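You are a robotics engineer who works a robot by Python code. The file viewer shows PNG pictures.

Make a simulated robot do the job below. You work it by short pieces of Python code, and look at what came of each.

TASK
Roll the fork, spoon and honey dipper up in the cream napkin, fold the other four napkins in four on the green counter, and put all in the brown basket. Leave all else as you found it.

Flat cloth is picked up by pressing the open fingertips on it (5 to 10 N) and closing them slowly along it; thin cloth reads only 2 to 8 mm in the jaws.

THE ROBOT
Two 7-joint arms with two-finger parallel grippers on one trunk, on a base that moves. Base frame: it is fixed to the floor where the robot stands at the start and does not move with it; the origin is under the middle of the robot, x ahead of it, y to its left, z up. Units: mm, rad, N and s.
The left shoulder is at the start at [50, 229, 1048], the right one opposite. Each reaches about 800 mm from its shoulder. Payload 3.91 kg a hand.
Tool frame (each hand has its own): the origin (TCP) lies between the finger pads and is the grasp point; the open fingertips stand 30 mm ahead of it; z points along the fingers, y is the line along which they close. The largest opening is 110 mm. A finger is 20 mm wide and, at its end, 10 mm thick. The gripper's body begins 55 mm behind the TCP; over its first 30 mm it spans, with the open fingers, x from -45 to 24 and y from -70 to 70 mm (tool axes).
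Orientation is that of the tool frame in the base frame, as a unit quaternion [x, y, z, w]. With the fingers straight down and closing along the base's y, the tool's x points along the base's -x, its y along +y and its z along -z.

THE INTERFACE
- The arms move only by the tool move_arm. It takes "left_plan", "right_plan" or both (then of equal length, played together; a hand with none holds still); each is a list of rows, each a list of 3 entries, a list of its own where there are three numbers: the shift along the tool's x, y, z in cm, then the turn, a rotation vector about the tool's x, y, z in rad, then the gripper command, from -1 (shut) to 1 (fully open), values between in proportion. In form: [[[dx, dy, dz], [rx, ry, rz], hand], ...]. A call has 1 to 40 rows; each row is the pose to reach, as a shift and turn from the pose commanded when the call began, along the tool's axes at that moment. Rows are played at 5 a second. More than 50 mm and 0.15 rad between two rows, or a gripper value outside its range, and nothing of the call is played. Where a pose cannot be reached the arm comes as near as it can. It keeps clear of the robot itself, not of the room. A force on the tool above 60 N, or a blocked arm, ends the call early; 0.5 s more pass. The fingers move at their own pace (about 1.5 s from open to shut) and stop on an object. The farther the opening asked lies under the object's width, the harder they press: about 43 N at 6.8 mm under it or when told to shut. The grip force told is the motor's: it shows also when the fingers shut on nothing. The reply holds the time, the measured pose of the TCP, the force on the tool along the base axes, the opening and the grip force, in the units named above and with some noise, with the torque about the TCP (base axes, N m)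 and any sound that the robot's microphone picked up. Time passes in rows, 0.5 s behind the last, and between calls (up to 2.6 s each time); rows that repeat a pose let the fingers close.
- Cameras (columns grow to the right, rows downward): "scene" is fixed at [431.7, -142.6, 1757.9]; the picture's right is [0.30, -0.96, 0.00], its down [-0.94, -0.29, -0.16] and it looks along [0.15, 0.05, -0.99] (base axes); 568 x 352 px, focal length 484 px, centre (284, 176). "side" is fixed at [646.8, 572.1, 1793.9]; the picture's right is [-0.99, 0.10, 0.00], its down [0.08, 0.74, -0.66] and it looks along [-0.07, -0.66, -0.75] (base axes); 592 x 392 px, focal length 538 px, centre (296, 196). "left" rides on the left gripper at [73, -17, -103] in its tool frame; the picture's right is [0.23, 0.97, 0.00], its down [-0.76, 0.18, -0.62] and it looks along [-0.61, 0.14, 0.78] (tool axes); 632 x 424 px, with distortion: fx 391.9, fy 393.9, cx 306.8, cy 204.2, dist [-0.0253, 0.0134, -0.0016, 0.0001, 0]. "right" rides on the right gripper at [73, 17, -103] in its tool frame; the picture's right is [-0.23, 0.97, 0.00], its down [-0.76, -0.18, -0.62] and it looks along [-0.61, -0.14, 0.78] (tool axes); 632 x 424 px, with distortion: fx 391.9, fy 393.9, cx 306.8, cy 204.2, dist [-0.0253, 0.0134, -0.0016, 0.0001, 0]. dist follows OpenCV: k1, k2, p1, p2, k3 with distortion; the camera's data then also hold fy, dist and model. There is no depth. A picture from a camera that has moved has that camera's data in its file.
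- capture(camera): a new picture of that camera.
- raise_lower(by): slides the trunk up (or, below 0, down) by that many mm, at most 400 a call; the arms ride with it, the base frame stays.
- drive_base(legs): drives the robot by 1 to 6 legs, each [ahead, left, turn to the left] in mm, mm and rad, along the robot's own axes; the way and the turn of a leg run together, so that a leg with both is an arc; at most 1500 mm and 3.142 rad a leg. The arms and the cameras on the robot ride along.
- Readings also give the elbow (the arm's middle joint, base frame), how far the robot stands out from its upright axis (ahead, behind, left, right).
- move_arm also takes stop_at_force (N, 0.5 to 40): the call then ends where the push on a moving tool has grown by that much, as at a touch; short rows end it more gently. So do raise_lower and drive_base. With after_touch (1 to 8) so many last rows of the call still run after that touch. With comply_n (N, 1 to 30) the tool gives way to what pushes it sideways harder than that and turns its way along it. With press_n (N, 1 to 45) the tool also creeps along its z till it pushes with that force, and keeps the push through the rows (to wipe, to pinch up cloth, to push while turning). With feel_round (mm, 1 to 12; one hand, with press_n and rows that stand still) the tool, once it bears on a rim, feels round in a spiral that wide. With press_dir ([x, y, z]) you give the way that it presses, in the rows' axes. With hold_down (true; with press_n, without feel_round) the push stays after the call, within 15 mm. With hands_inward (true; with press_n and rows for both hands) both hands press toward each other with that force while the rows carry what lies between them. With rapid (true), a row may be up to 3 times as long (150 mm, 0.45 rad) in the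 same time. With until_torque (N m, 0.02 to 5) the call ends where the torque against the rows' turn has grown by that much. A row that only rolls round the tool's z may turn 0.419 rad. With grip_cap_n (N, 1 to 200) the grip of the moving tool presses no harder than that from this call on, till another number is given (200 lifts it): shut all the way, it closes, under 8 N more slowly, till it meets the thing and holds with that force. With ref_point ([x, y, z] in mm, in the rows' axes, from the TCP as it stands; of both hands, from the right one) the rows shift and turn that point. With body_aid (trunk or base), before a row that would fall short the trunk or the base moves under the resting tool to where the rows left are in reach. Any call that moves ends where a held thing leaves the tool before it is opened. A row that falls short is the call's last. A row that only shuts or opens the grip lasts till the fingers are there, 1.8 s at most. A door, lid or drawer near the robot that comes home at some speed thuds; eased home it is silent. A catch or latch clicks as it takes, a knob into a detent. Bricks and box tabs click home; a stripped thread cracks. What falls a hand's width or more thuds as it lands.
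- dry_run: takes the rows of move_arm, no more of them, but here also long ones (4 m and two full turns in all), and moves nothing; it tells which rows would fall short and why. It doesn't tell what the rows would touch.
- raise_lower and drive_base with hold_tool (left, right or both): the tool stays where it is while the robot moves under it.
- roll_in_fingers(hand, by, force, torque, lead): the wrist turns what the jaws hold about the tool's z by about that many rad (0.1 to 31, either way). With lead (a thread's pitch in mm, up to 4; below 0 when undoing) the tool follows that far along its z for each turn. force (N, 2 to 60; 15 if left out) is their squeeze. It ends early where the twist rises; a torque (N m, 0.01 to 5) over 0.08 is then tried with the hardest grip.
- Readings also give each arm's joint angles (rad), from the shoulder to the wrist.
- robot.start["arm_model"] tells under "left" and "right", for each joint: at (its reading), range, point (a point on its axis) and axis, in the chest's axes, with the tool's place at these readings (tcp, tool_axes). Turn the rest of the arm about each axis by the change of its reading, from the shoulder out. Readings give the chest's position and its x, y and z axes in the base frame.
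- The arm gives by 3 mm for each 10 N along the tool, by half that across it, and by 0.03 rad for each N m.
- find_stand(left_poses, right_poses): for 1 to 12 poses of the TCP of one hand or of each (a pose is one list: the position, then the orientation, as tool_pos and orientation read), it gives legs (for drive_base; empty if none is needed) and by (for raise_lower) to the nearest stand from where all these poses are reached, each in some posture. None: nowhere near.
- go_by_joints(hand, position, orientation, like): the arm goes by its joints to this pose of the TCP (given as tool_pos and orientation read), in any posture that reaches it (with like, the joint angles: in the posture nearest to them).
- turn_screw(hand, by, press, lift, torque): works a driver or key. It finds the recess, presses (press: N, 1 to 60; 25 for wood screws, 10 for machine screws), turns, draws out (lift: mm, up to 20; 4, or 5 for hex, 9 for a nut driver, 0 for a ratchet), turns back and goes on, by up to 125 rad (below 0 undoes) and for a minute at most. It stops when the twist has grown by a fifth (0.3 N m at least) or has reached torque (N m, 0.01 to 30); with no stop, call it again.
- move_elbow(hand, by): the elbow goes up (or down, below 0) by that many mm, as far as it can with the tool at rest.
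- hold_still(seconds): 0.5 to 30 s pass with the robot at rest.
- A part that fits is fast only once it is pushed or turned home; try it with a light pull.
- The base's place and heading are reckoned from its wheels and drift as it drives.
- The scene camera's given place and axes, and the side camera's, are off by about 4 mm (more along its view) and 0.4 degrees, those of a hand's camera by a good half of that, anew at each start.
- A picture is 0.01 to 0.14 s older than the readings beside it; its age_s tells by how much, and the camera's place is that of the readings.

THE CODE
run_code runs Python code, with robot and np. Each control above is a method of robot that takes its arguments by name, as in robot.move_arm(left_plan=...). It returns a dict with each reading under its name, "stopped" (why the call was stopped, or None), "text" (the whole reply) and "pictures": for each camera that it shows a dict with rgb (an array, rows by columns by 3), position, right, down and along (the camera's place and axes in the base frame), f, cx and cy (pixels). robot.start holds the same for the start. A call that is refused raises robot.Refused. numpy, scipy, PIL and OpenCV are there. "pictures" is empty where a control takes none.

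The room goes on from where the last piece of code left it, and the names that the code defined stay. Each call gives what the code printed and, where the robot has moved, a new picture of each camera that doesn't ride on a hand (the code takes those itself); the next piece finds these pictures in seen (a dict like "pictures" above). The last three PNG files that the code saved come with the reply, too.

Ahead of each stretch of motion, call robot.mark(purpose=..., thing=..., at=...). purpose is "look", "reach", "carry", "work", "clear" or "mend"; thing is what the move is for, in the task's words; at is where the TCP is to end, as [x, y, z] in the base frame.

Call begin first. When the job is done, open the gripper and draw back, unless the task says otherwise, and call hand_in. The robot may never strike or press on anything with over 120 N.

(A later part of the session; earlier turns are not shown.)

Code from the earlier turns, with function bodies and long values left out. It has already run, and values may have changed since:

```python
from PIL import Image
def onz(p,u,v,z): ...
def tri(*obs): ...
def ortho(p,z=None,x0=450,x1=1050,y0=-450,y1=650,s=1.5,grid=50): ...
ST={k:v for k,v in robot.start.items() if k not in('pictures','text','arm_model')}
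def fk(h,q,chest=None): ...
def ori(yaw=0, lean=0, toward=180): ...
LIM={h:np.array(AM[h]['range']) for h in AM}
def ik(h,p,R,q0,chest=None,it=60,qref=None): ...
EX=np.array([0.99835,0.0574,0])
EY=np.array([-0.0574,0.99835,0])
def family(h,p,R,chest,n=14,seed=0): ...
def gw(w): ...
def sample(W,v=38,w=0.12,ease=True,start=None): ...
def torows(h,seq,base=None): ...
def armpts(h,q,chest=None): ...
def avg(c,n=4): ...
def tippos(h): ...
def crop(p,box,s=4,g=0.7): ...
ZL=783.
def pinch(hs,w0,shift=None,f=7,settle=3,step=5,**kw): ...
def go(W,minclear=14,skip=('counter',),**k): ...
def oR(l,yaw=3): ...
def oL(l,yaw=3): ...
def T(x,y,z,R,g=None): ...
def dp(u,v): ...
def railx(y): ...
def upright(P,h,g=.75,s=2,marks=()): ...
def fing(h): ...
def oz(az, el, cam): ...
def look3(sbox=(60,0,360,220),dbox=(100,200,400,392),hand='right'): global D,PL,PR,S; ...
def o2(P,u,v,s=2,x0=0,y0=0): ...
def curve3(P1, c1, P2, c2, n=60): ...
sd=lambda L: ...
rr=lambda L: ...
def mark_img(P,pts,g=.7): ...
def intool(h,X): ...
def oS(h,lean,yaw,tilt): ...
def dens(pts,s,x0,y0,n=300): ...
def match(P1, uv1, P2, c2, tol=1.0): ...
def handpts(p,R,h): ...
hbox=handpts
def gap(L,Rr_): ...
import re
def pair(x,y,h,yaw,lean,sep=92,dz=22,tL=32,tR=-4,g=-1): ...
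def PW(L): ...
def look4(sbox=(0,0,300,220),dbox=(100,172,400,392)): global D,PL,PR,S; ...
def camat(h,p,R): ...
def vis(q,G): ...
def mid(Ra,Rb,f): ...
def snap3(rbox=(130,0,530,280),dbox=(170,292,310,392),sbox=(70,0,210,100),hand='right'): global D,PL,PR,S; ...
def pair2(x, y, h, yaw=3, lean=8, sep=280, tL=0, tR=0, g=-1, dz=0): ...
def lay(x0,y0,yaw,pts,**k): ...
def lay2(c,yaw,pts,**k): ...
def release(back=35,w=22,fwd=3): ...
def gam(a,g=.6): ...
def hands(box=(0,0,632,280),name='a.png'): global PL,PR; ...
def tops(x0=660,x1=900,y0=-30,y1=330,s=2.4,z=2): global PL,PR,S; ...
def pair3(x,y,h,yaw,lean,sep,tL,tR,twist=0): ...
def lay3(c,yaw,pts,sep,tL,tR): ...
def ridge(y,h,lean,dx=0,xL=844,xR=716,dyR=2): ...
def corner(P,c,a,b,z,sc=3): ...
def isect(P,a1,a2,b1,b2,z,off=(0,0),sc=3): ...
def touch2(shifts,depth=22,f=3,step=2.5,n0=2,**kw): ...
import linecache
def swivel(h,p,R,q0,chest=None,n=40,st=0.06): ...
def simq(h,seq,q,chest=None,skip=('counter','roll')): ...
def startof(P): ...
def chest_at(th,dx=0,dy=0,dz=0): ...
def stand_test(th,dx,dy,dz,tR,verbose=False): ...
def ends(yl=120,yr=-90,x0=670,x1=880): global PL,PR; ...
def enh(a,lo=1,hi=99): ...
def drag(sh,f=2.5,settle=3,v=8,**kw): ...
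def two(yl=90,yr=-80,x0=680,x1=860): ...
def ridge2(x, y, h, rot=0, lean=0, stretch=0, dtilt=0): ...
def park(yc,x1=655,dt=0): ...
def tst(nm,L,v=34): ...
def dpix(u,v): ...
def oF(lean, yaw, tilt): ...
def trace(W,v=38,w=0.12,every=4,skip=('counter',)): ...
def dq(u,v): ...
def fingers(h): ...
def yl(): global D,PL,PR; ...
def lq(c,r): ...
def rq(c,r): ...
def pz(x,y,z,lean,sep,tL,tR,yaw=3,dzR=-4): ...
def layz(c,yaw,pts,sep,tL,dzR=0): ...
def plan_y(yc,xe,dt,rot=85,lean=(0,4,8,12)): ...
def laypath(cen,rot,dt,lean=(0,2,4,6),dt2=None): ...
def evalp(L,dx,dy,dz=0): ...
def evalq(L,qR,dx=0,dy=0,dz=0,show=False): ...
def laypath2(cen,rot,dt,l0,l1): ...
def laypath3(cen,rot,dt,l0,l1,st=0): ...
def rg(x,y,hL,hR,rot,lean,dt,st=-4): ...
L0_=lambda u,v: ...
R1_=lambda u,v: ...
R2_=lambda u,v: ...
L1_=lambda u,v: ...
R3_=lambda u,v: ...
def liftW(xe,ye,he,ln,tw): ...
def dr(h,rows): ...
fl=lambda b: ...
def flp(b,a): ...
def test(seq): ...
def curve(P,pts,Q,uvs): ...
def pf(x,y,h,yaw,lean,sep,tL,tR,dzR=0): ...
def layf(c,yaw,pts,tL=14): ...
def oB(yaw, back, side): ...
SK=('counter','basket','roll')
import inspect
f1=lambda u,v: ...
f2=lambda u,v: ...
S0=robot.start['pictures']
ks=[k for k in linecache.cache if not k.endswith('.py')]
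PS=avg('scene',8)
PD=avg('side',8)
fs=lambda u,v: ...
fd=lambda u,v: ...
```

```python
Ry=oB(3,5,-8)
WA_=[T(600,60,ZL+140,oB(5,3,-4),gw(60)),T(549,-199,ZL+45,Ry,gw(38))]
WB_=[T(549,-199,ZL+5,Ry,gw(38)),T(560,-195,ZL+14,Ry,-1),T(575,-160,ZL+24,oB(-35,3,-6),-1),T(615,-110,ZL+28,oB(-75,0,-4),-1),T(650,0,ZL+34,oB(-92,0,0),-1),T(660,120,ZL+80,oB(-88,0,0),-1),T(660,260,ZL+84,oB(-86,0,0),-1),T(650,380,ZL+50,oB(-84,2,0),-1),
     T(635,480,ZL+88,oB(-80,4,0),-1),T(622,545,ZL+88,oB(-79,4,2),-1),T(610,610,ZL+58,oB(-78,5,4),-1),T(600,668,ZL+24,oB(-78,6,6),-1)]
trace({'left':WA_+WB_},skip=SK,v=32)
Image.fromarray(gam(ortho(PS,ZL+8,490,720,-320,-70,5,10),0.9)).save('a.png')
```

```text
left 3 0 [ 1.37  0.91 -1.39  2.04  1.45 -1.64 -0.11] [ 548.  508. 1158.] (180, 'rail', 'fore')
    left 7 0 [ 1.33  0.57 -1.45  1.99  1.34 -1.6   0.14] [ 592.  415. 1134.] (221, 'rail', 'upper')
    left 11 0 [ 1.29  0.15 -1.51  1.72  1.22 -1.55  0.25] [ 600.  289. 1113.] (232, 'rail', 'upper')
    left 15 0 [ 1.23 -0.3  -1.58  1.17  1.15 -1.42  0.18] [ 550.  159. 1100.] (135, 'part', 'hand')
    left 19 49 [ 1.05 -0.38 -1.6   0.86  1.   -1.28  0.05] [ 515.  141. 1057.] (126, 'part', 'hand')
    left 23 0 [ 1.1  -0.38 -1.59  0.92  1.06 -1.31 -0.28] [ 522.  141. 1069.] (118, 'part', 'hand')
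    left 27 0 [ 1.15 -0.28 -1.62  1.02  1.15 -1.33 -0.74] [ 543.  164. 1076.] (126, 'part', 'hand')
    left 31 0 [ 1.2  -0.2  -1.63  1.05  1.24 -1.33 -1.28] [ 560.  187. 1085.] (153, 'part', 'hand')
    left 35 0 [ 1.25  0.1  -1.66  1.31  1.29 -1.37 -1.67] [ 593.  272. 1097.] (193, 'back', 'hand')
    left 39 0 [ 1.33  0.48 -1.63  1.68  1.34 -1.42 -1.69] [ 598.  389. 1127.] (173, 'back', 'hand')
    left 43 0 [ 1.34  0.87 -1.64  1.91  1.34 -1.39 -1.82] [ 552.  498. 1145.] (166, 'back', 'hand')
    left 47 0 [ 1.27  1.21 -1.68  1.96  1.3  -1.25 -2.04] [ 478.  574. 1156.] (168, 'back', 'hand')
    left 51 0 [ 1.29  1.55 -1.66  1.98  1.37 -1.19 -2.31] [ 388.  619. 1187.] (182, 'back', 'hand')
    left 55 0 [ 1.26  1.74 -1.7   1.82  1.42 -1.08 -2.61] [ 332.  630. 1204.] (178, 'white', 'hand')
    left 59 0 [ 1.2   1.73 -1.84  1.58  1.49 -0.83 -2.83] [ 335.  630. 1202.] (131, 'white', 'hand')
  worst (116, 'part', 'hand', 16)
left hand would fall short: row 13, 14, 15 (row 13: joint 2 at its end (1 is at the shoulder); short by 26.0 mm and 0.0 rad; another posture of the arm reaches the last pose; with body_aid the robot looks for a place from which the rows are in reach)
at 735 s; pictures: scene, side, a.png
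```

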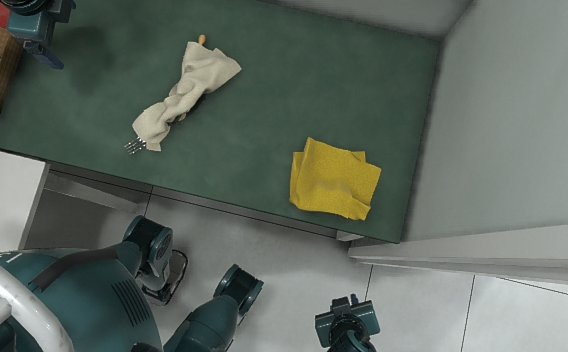

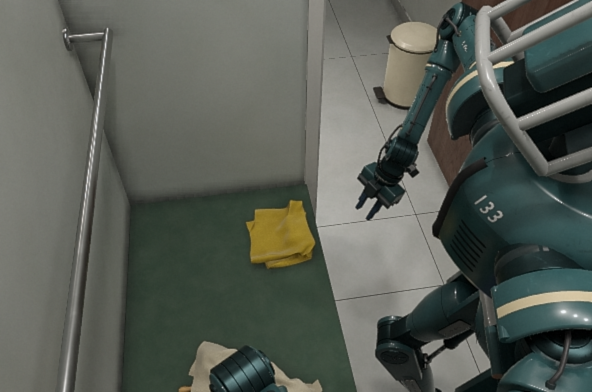

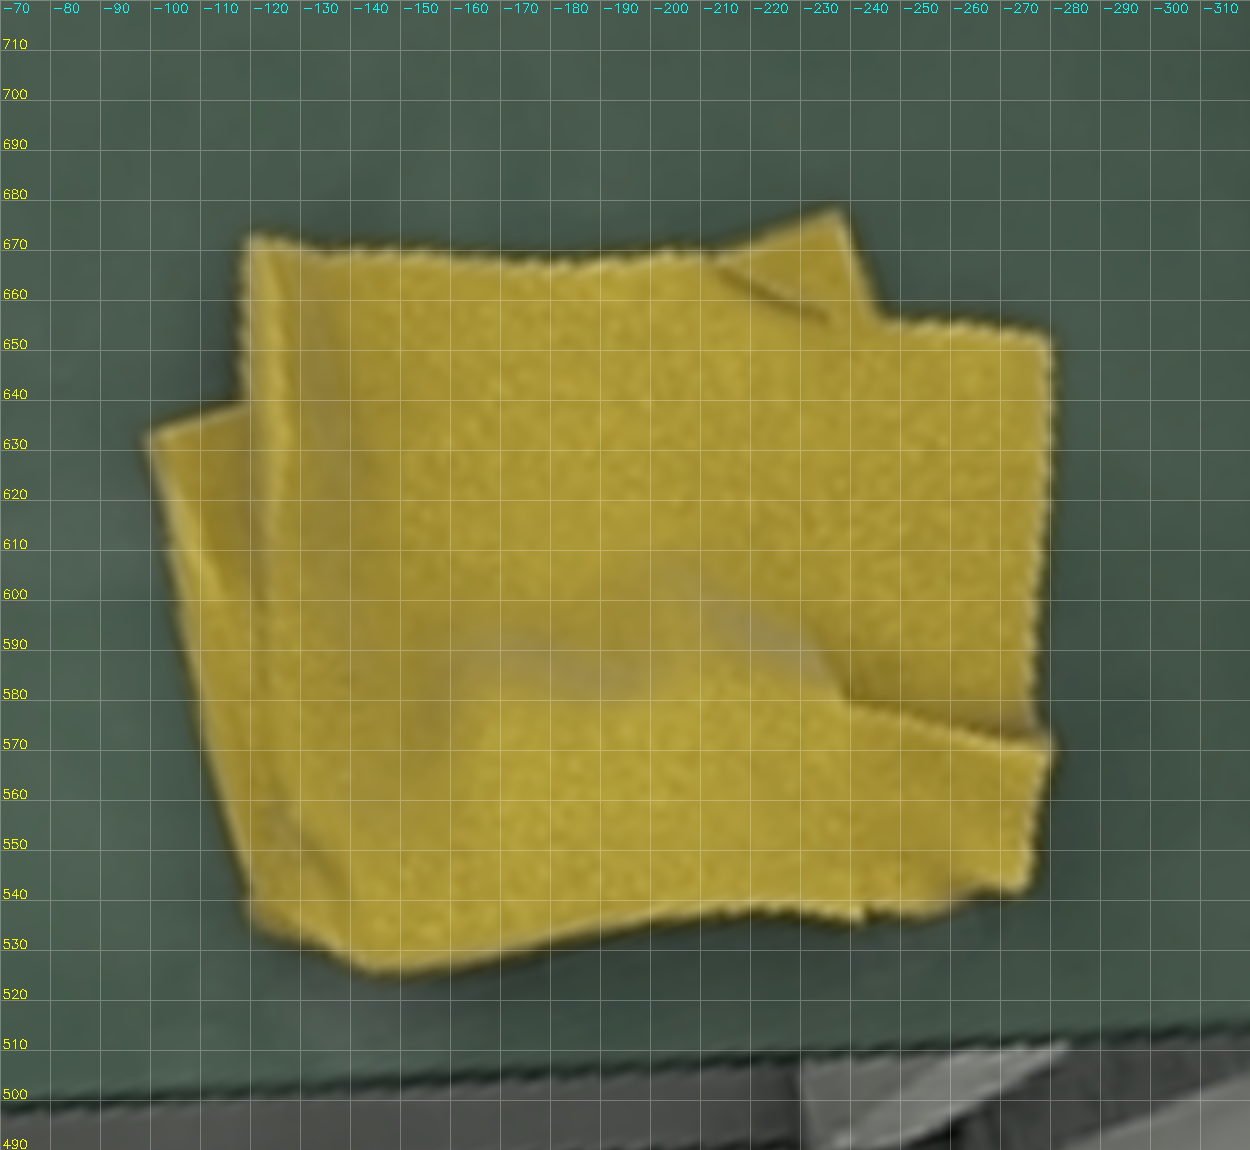

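```python
q0=[1.05,-0.36,-1.6,0.9,1.0,-1.28,0.05]
for dz in (0,-60,-120):
    for side,back in ((-8,5),(-12,5),(-16,5),(-12,0),(-20,5)):
        ch=chest_at(-0.2,0,0,dz);P=T(546,-190,ZL,oB(8,back,side))
        q,e=ik('left',P[0],P[1],q0,ch,it=200)
        print(dz,side,back,round(e,1),q.round(2),fk('left',q,ch)[2][3].round())
for side in (-10,-13,-16,-20):
    Ry=oB(8,5,side)
    S_=sample({'left':[T(600,60,ZL+140,oB(5,3,-4),gw(60)),T(546,-190,ZL+45,Ry,gw(38)),T(546,-190,ZL-1,Ry,gw(38))]})
    print(side,robot.dry_run(left_plan=torows('left',S_['left']))['text'][:200])
```

```text
0 -8 5 19.5 [ 1.02 -0.38 -1.58  0.92  0.95 -1.29  0.15] [ 510.  142. 1050.]
0 -12 5 0.0 [ 1.02 -0.34 -1.6   1.01  0.95 -1.23  0.2 ] [ 517.  152. 1047.]
0 -16 5 0.0 [ 1.01 -0.28 -1.6   1.09  0.92 -1.17  0.23] [ 524.  167. 1041.]
0 -12 0 0.0 [ 1.02 -0.35 -1.55  0.95  1.03 -1.23  0.09] [ 516.  151. 1047.]
0 -20 5 0.0 [ 1.   -0.23 -1.6   1.16  0.89 -1.11  0.25] [ 529.  182. 1034.]
-60 -8 5 0.0 [ 1.13 -0.37 -1.53  1.06  1.02 -1.41  0.21] [ 527.  141. 1018.]
-60 -12 5 0.0 [ 1.12 -0.32 -1.53  1.14  1.   -1.35  0.25] [ 535.  156. 1011.]
-60 -16 5 0.0 [ 1.11 -0.26 -1.53  1.22  0.97 -1.3   0.28] [ 541.  171. 1005.]
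-60 -12 0 0.0 [ 1.11 -0.32 -1.49  1.09  1.07 -1.36  0.16] [ 534.  156. 1009.]
-60 -20 5 0.0 [ 1.09 -0.21 -1.54  1.29  0.95 -1.24  0.3 ] [546. 185. 999.]
-120 -8 5 0.0 [ 1.23 -0.37 -1.45  1.14  1.08 -1.52  0.25] [539. 141. 984.]
-120 -12 5 0.0 [ 1.21 -0.31 -1.45  1.22  1.06 -1.47  0.28] [546. 155. 978.]
-120 -16 5 0.0 [ 1.2  -0.26 -1.45  1.3   1.04 -1.41  0.3 ] [553. 169. 971.]
-120 -12 0 0.0 [ 1.2  -0.31 -1.41  1.17  1.13 -1.47  0.2 ] [546. 156. 975.]
-120 -20 5 0.0 [ 1.18 -0.21 -1.45  1.37  1.01 -1.35  0.33] [558. 183. 964.]
-10 every row is in reach
-13 every row is in reach
-16 every row is in reach
-20 every row is in reach
at 735 s; pictures: scene, side
```

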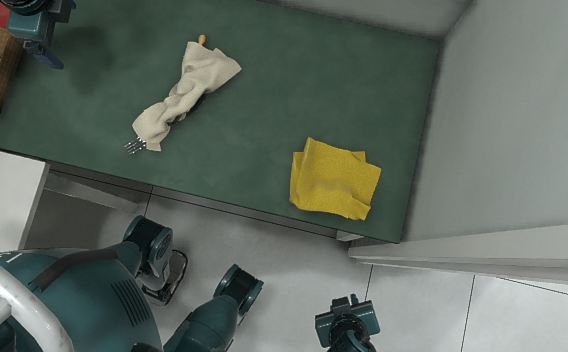

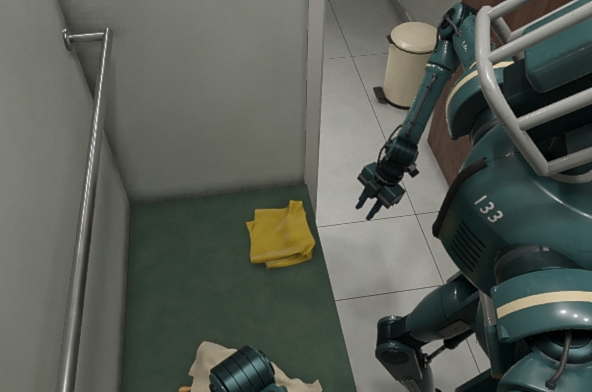

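```python
Ry=oB(6,5,-12)
robot.mark(purpose='reach',thing='yellow napkin',at=[546,-186,813])
r=go({'left':[T(600,50,ZL+140,oB(7,3,-5),gw(65)),T(548,-192,ZL+48,Ry,gw(38))]},v=40,grip_cap_n=200)
PL=avg('left',4)
Image.fromarray(crop(PL,(0,0,632,424),2,0.8)).save('a.png')
Image.fromarray(gam(ortho(PL,ZL+10,490,720,-320,-70,4,10),0.9)).save('b.png')
print(tippos('left'),PL['position'])
```

```text
t 739.0 stopped None
  left [ 545.8 -186.   859.9] z [ 0.09 -0.21 -0.97] F [-0.6, 0.2, 0.4] open 39.1 gf 0.0 el [ 536.  152. 1079.] q [ 1.15 -0.33 -1.61  1.1   1.07 -1.28  0.22] (114, 'roll', 'hand')
  * left joints allow a turn about the tool's z of [3.316, -2.269]
[ 548.35927815 -192.18871688  830.6570542 ] [511.8 -96.2 942.8]
at 739 s; pictures: scene, side, a.png, b.png
```

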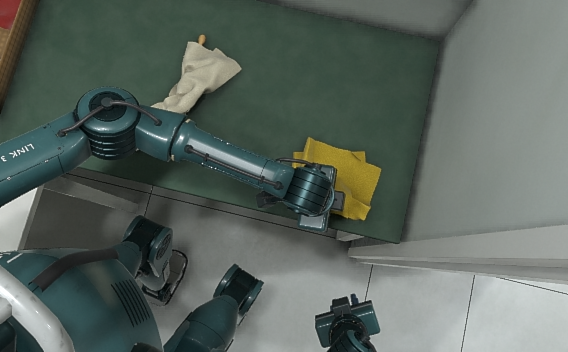

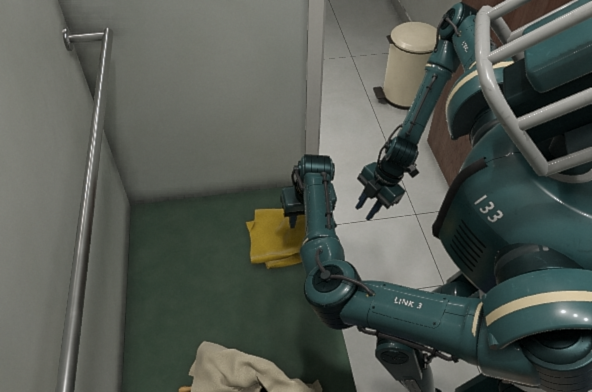

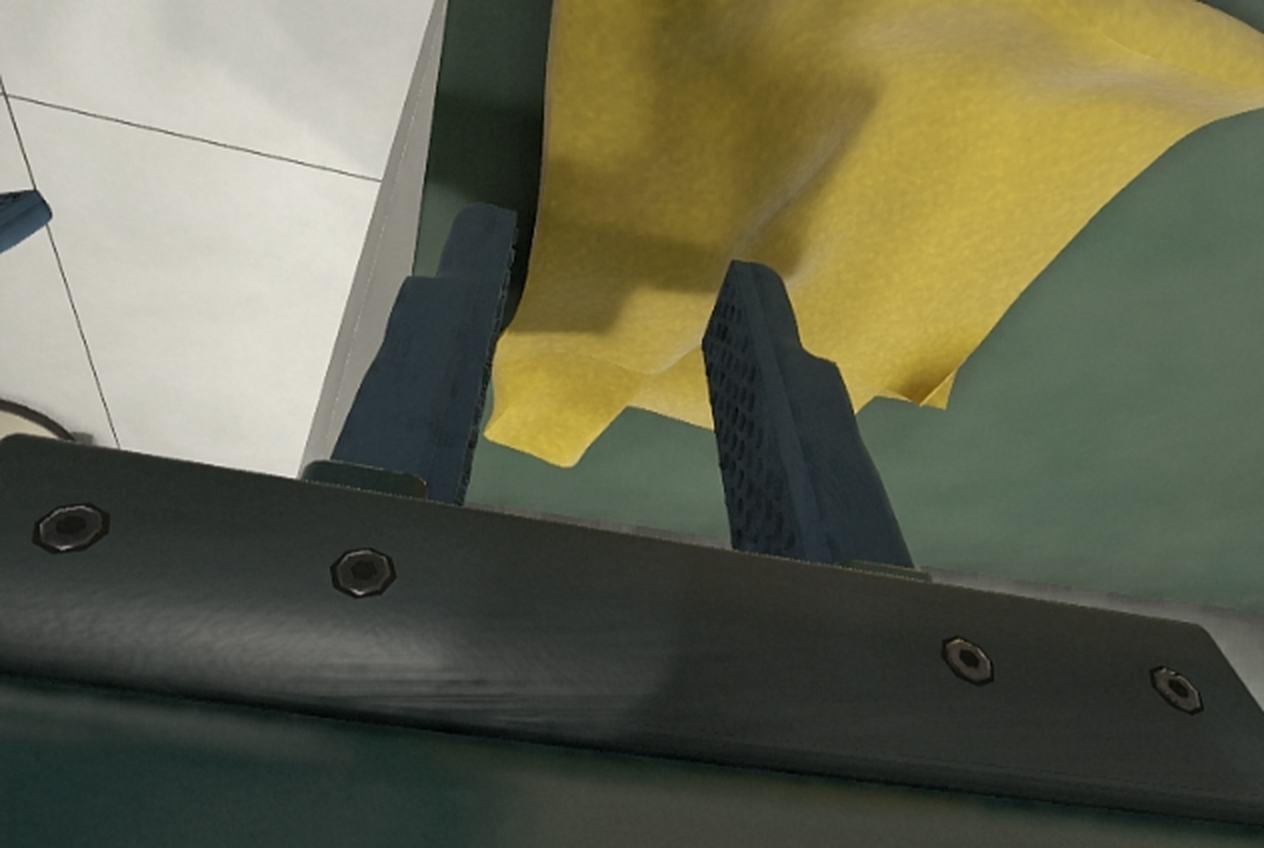

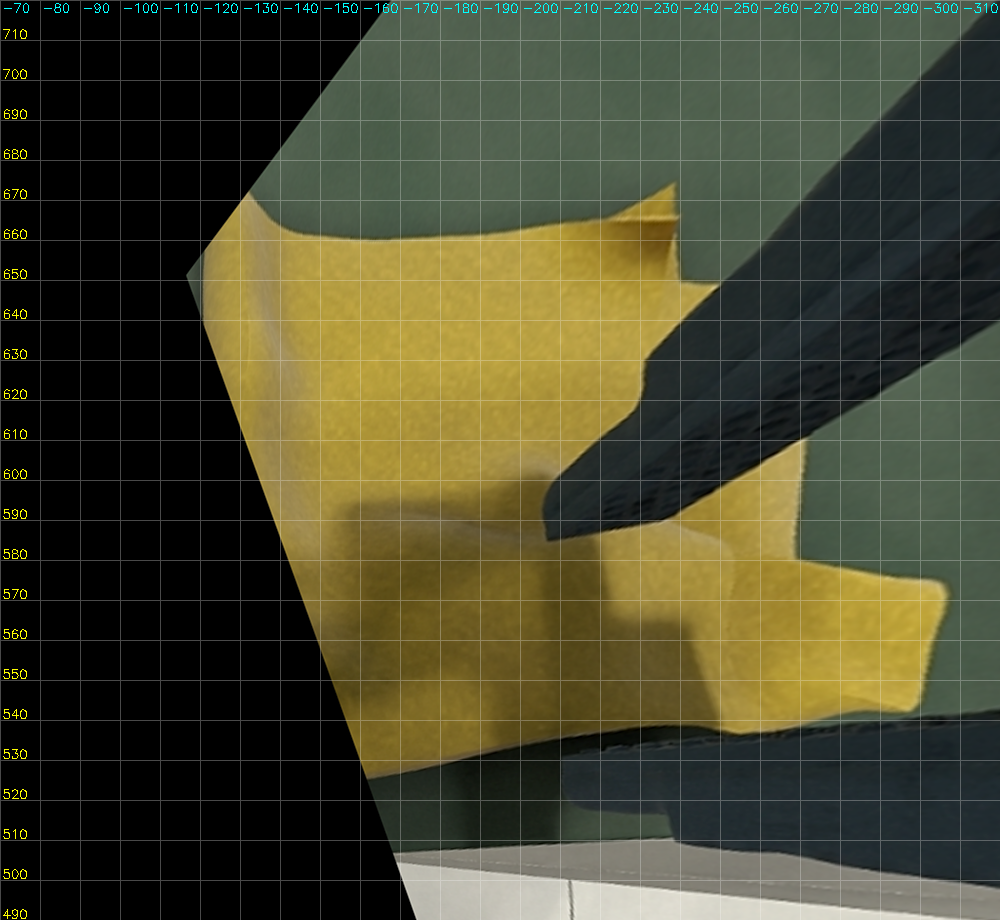

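```python
r=go({'left':[T(543,-191,ZL+28,Ry,gw(38))]},v=20,quiet=True)
r=touch2({'left':[0,0]},depth=33,step=3)
r=pinch(['left'],38,shift=[12,1.3,0],f=5,settle=2,step=5)
PL=avg('left',3)
Image.fromarray(crop(PL,(0,0,632,424),2,0.8)).save('a.png')
```

```text
t 742.5 stopped stopped in row 10 (left hand): the force on the tool changed by as much as was asked; the commanded pose now lies on the row's line, as far along as the tool got
  left [ 540.2 -185.   815.9] z [ 0.08 -0.21 -0.97] F [-0.2, 0.1, 1.1] open 35.0 gf 0.0 el [ 522.  150. 1058.] q [ 1.07 -0.35 -1.66  1.02  1.01 -1.21  0.19] (77, 'roll', 'hand')
  * left joints allow a turn about the tool's z of [3.316, -1.745]
  * stopped in row 10 (left hand) the force on the tool changed by as much as was asked; the commanded pose now lies on the row's line, as far along as the tool got
  tips [array([ 542.7, -191.3,  786.7])]
t 744.9 stopped None
  left [ 551.1 -184.3  816.3] z [ 0.08 -0.21 -0.97] F [-2.2, 0.0, 4.8] open 2.8 gf 9.3 el [ 523.  150. 1059.] q [ 1.07 -0.34 -1.64  0.99  1.02 -1.2   0.16] (76, 'roll', 'hand')
  * left_mean force [-2.11, -0.04, 4.87]
  * right_mean force [0.9, 1.26, 0.86]
  * left joints allow a turn about the tool's z of [3.142, -1.745]
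  tips [array([ 553.6, -190.6,  787.1])]
at 745 s; pictures: scene, side, a.png
```

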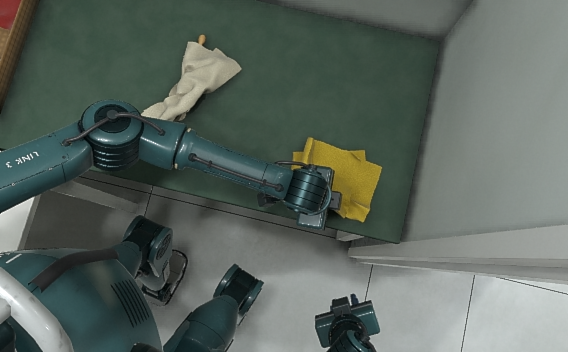

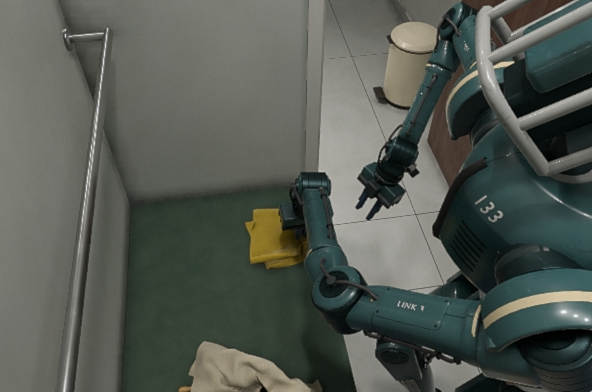

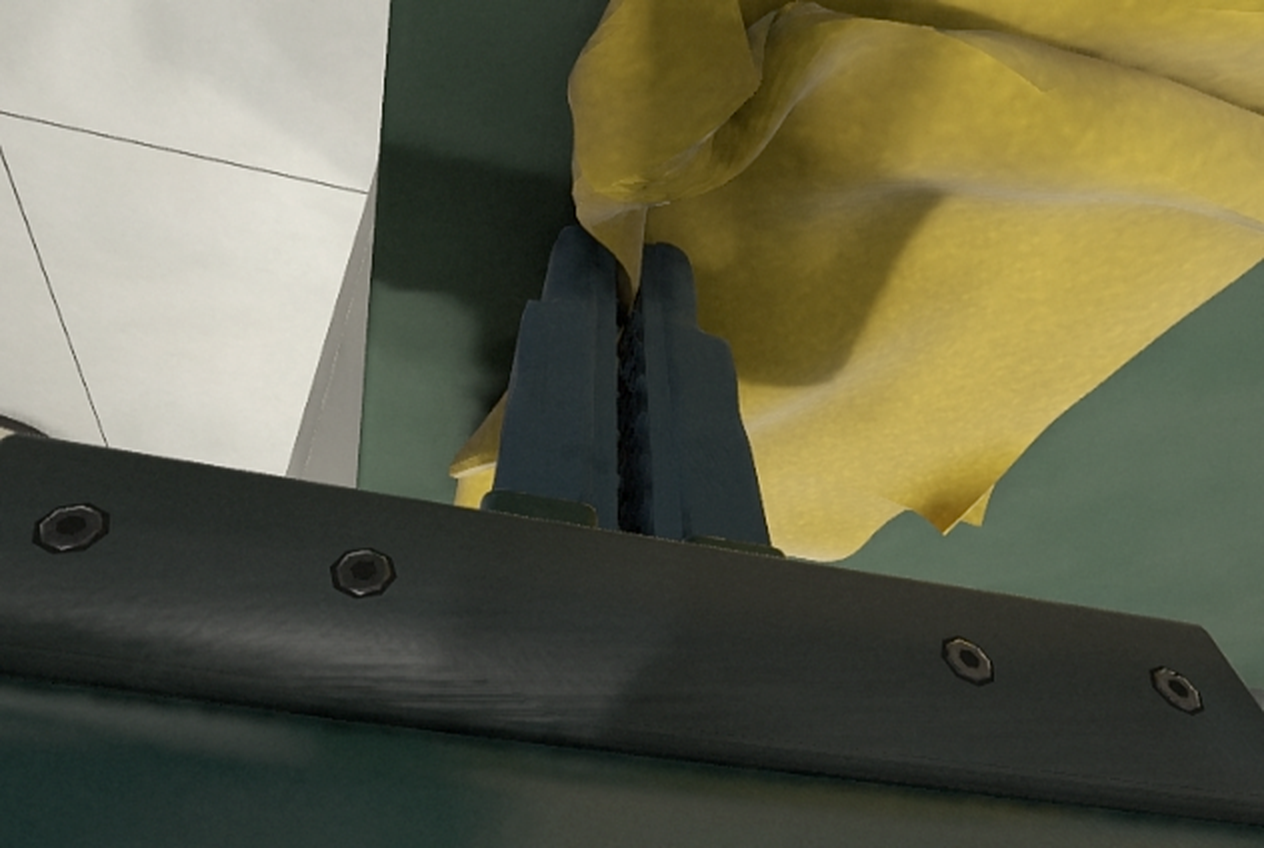

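```python
robot.mark(purpose='carry',thing='yellow napkin',at=[597,665,835])
WY=[T(552,-186,ZL+16,oB(2,4,-12),-1),T(560,-150,ZL+24,oB(-35,3,-9),-1),T(598,-95,ZL+26,oB(-75,0,-5),-1),T(640,-15,ZL+28,oB(-95,0,-2),-1),T(655,30,ZL+32,oB(-95,0,0),-1)]
r=go({'left':WY},skip=SK,v=22,w=0.11)
PL=avg('left',3);PS=avg('scene',4)
Image.fromarray(crop(PL,(0,0,632,424),2,0.8)).save('a.png')
Image.fromarray(gam(ortho(PS,ZL+8,490,850,-200,260,3,20),0.9)).save('b.png')
```

```text
t 749.5 stopped None
  left [656.3  30.7 844.1] z [-0. -0. -1.] F [-0.2, -0.3, 0.1] open 2.5 gf 8.8 el [ 603.  315. 1118.] q [ 1.32  0.24 -1.76  1.44  1.36 -1.3  -1.78] (87, 'roll', 'hand')
  * left joints allow a turn about the tool's z of [1.222, -5.411]
at 750 s; pictures: scene, side, a.png, b.png
```

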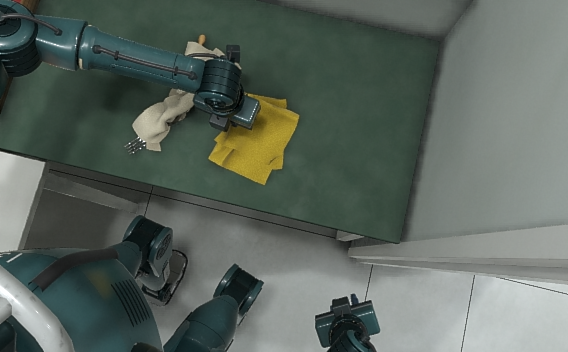

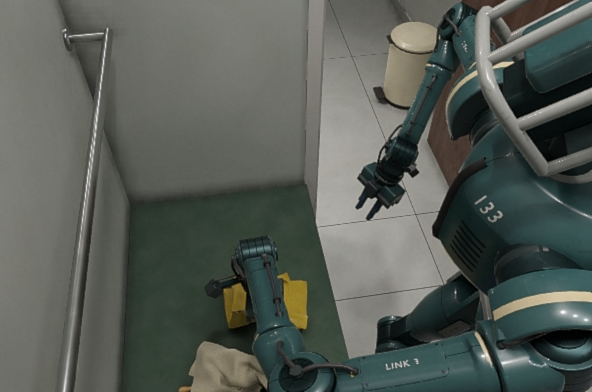

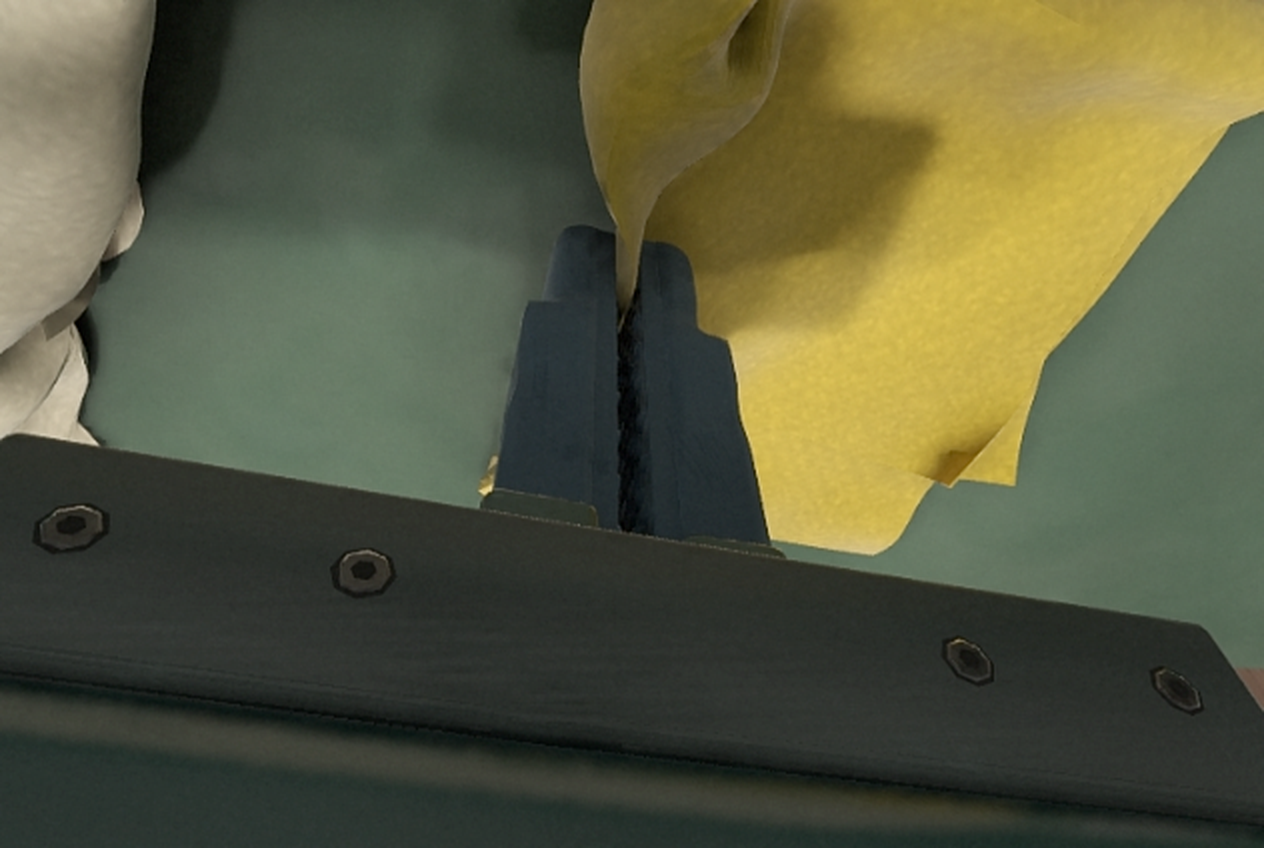

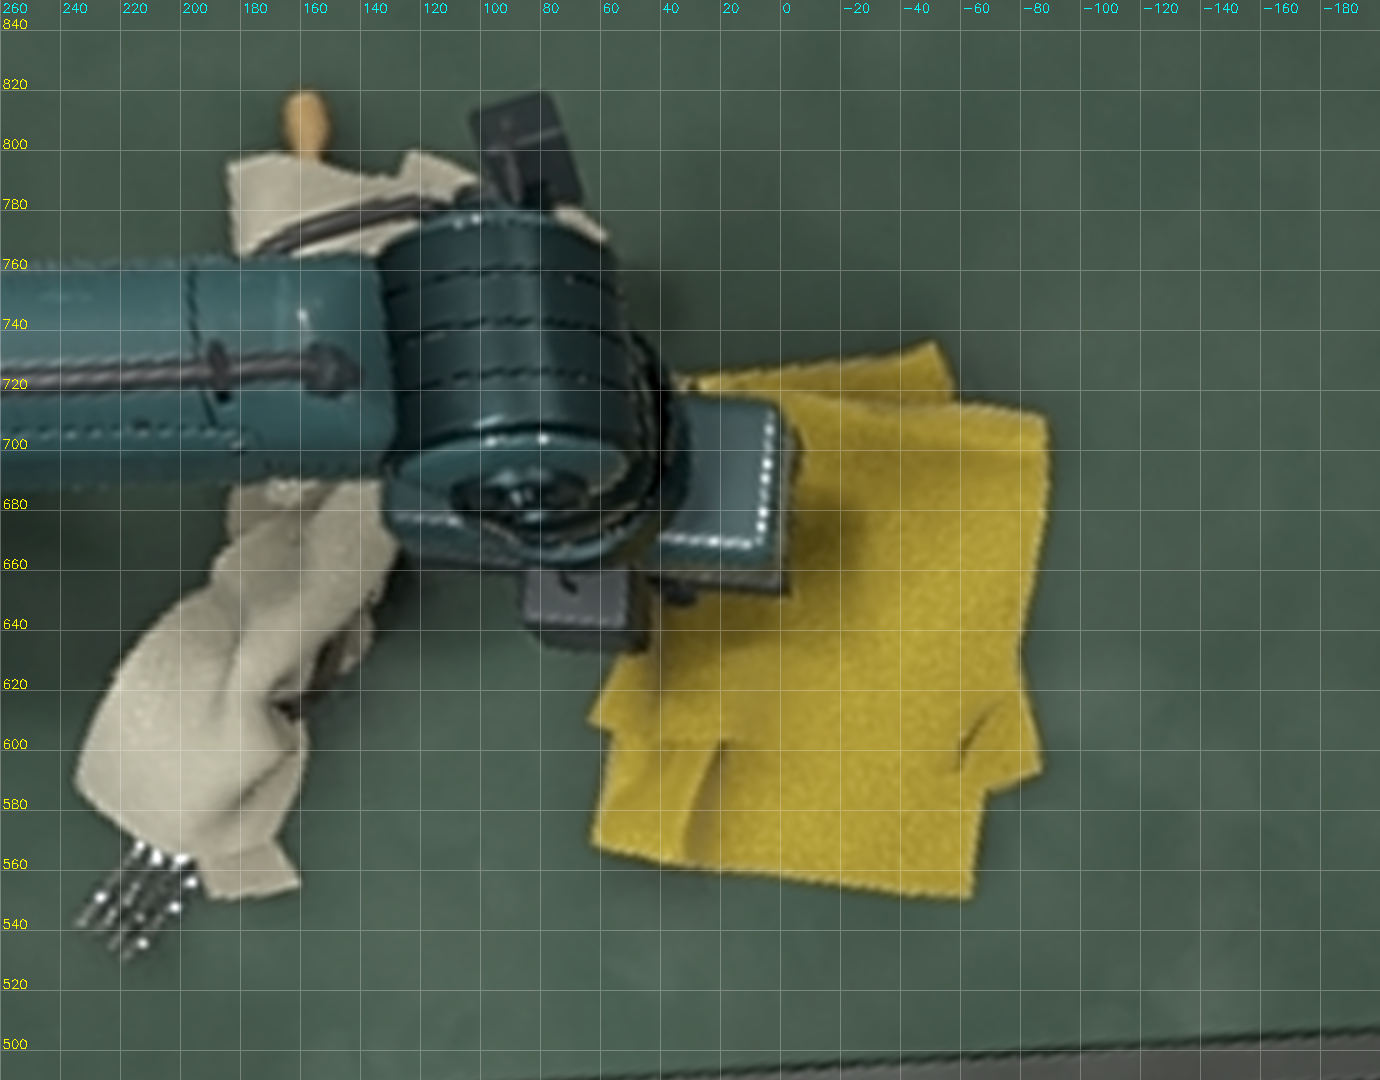

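```python
WY=[T(672,75,ZL+85,oB(-96,0,0),-1),T(685,160,ZL+100,oB(-93,0,0),-1),T(680,260,ZL+88,oB(-88,0,0),-1),T(662,360,ZL+52,oB(-84,1,0),-1),T(648,430,ZL+48,oB(-82,2,0),-1)]
r=go({'left':WY},skip=SK,v=22,w=0.11)
PL=avg('left',3);PS=avg('scene',4)
Image.fromarray(crop(PL,(0,0,632,424),2,0.8)).save('a.png')
Image.fromarray(gam(ortho(PS,ZL+8,490,850,30,530,3,20),0.9)).save('b.png')
```

```text
t 754.3 stopped None
  left [646.5 430.8 862.6] z [ 0.04  0.   -1.  ] F [-0.3, -0.4, 0.2] open 2.5 gf 9.0 el [ 428.  604. 1176.] q [ 1.36  1.41 -1.82  1.92  1.34 -1.13 -2.22] (41, 'basket', 'hand')
  * left joints allow a turn about the tool's z of [0.698, -5.236]
at 754 s; pictures: scene, side, a.png, b.png
```

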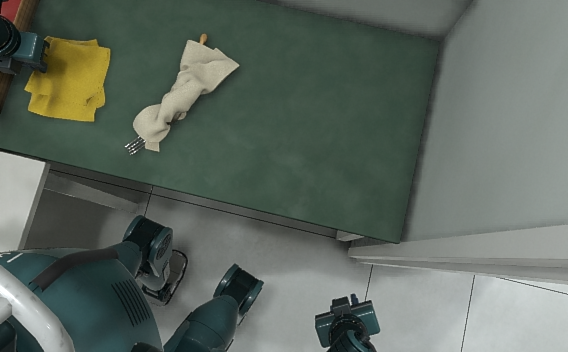

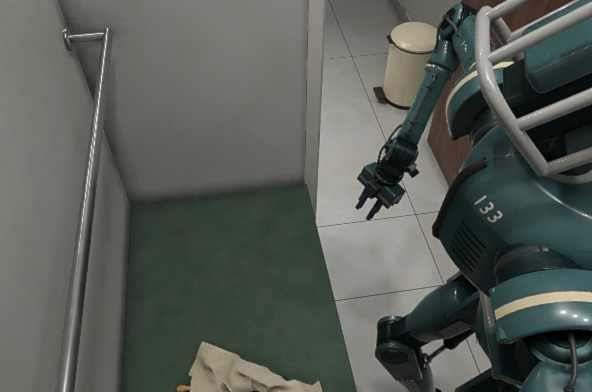

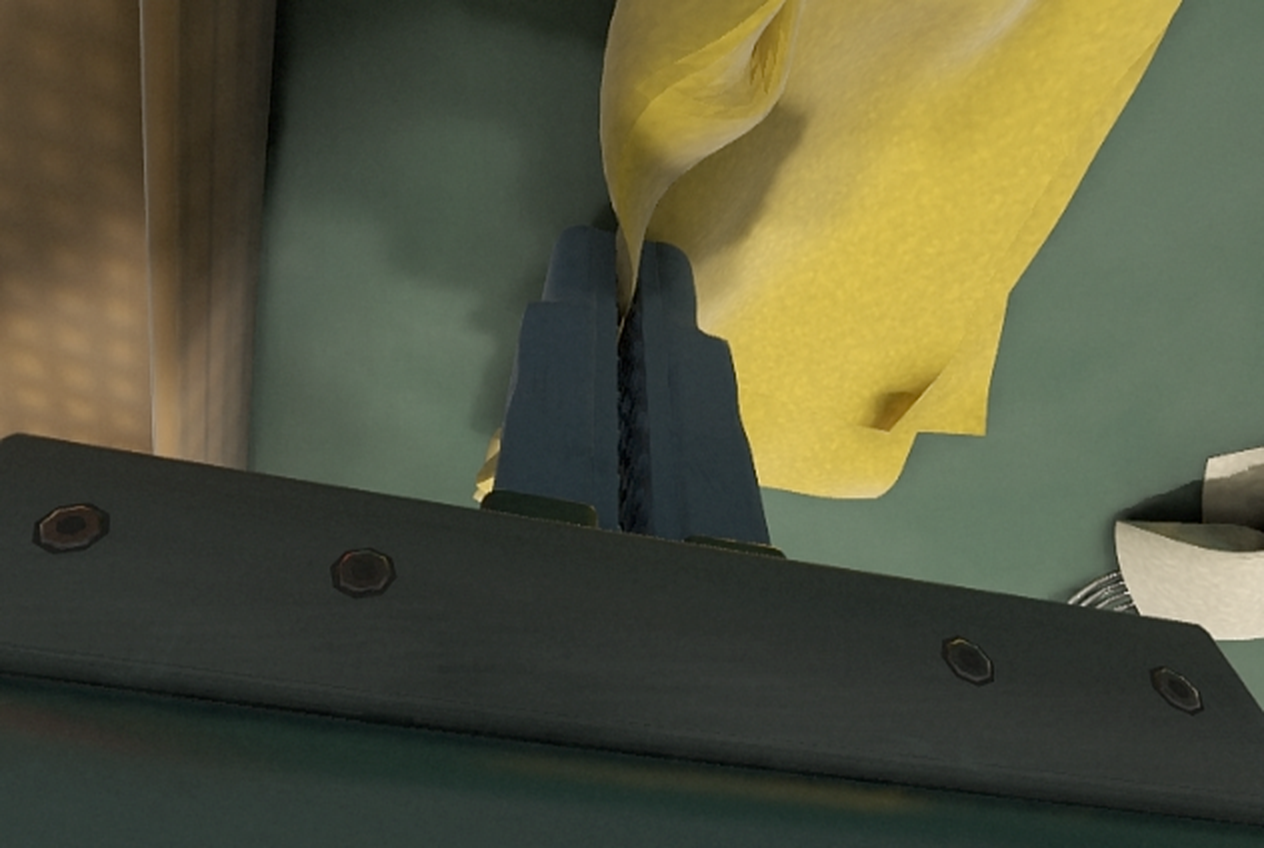

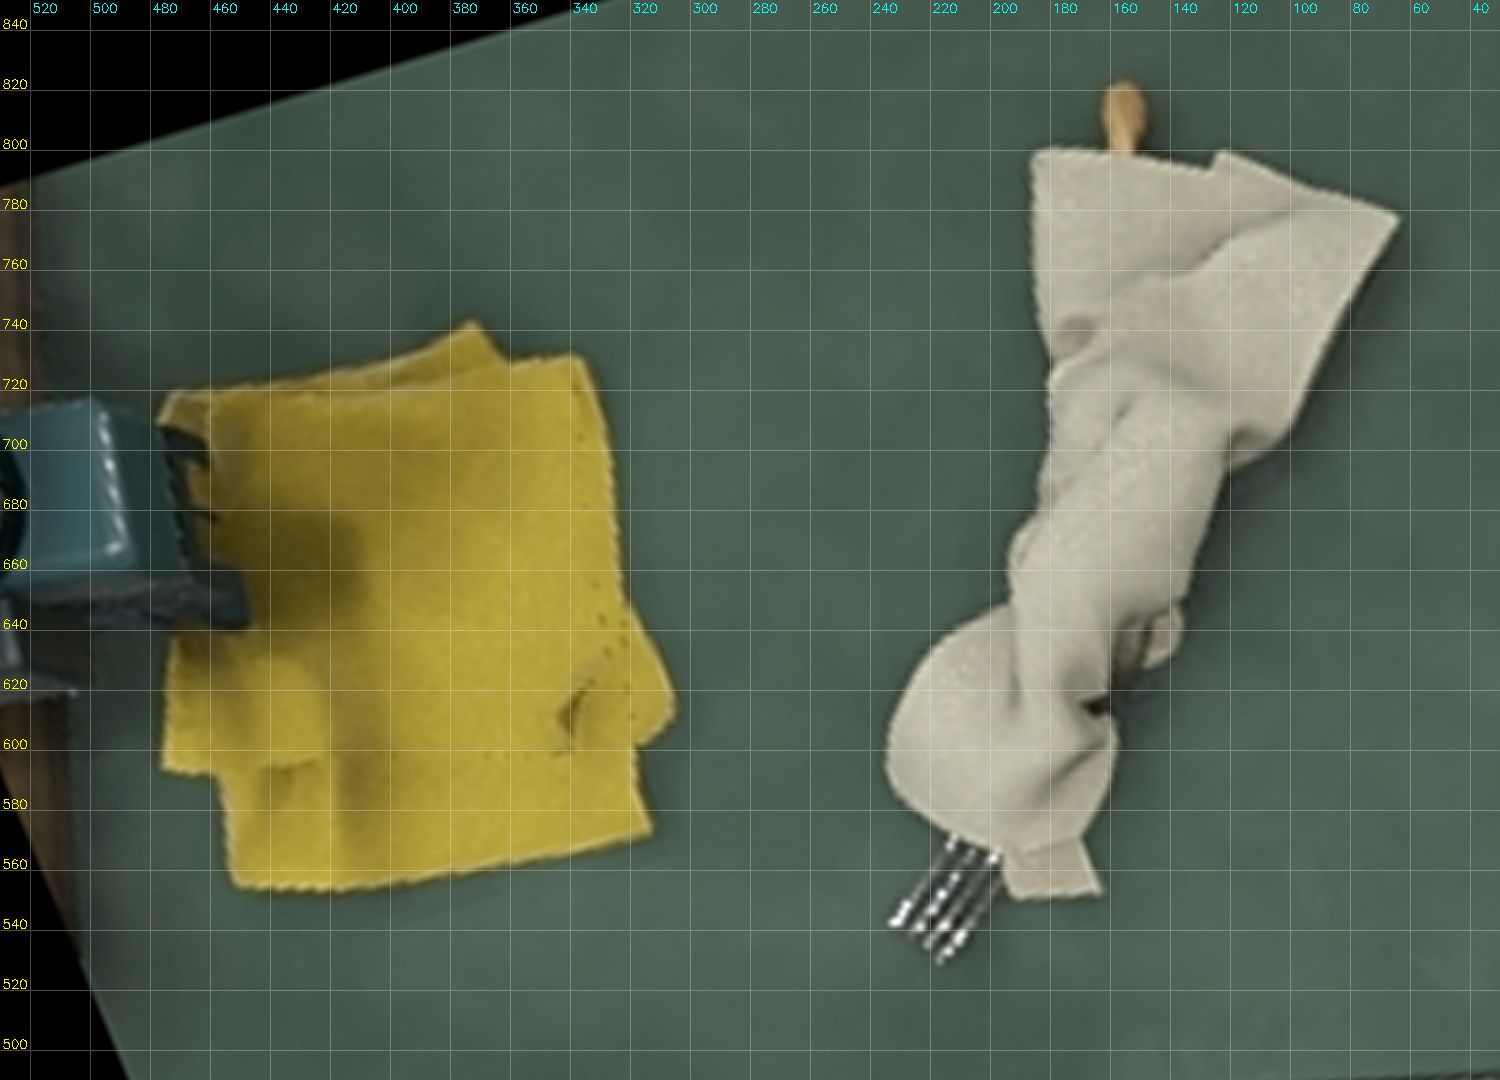

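```python
WY=[T(632,480,ZL+88,oB(-81,3,0),-1),T(618,545,ZL+90,oB(-80,4,2),-1),T(610,605,ZL+58,oB(-80,5,4),-1),T(606,648,ZL+34,oB(-80,5,6),-1),T(605,662,ZL+22,oB(-80,5,6),-1)]
trace({'left':WY},skip=SK,v=22)
r=go({'left':WY},skip=SK,v=[22,22,22,20,16],w=0.11)
PL=avg('left',3)
Image.fromarray(crop(PL,(0,0,632,424),2,0.8)).save('a.png')
Image.fromarray(gam(ortho(PL,ZL+10,470,750,480,800,3,20),0.8)).save('b.png')
```

```text
left 3 0 [ 1.42  1.61 -1.77  1.97  1.4  -1.2  -2.4 ] [ 369.  624. 1191.] (187, 'back', 'hand')
    left 7 0 [ 1.4   1.75 -1.79  1.87  1.4  -1.13 -2.61] [ 328.  630. 1197.] (185, 'white', 'hand')
    left 11 0 [ 1.34  1.73 -1.9   1.65  1.43 -0.94 -2.79] [ 332.  630. 1196.] (147, 'white', 'hand')
    left 13 0 [ 1.33  1.71 -1.94  1.57  1.47 -0.88 -2.85] [ 339.  629. 1194.] (136, 'white', 'hand')
  worst (136, 'white', 'hand', 13)
every row is in reach
t 757.9 stopped None
  left [602.8 658.2 834.5] z [ 0.09  0.11 -0.99] F [-0.3, -0.3, 0.2] open 2.5 gf 8.6 el [ 339.  629. 1195.] q [ 1.26  1.71 -1.88  1.58  1.47 -0.87 -2.84] (-2, 'basket', 'hand')
  * left joints allow a turn about the tool's z of [0.175, -5.76]
at 758 s; pictures: scene, side, a.png, b.png
```

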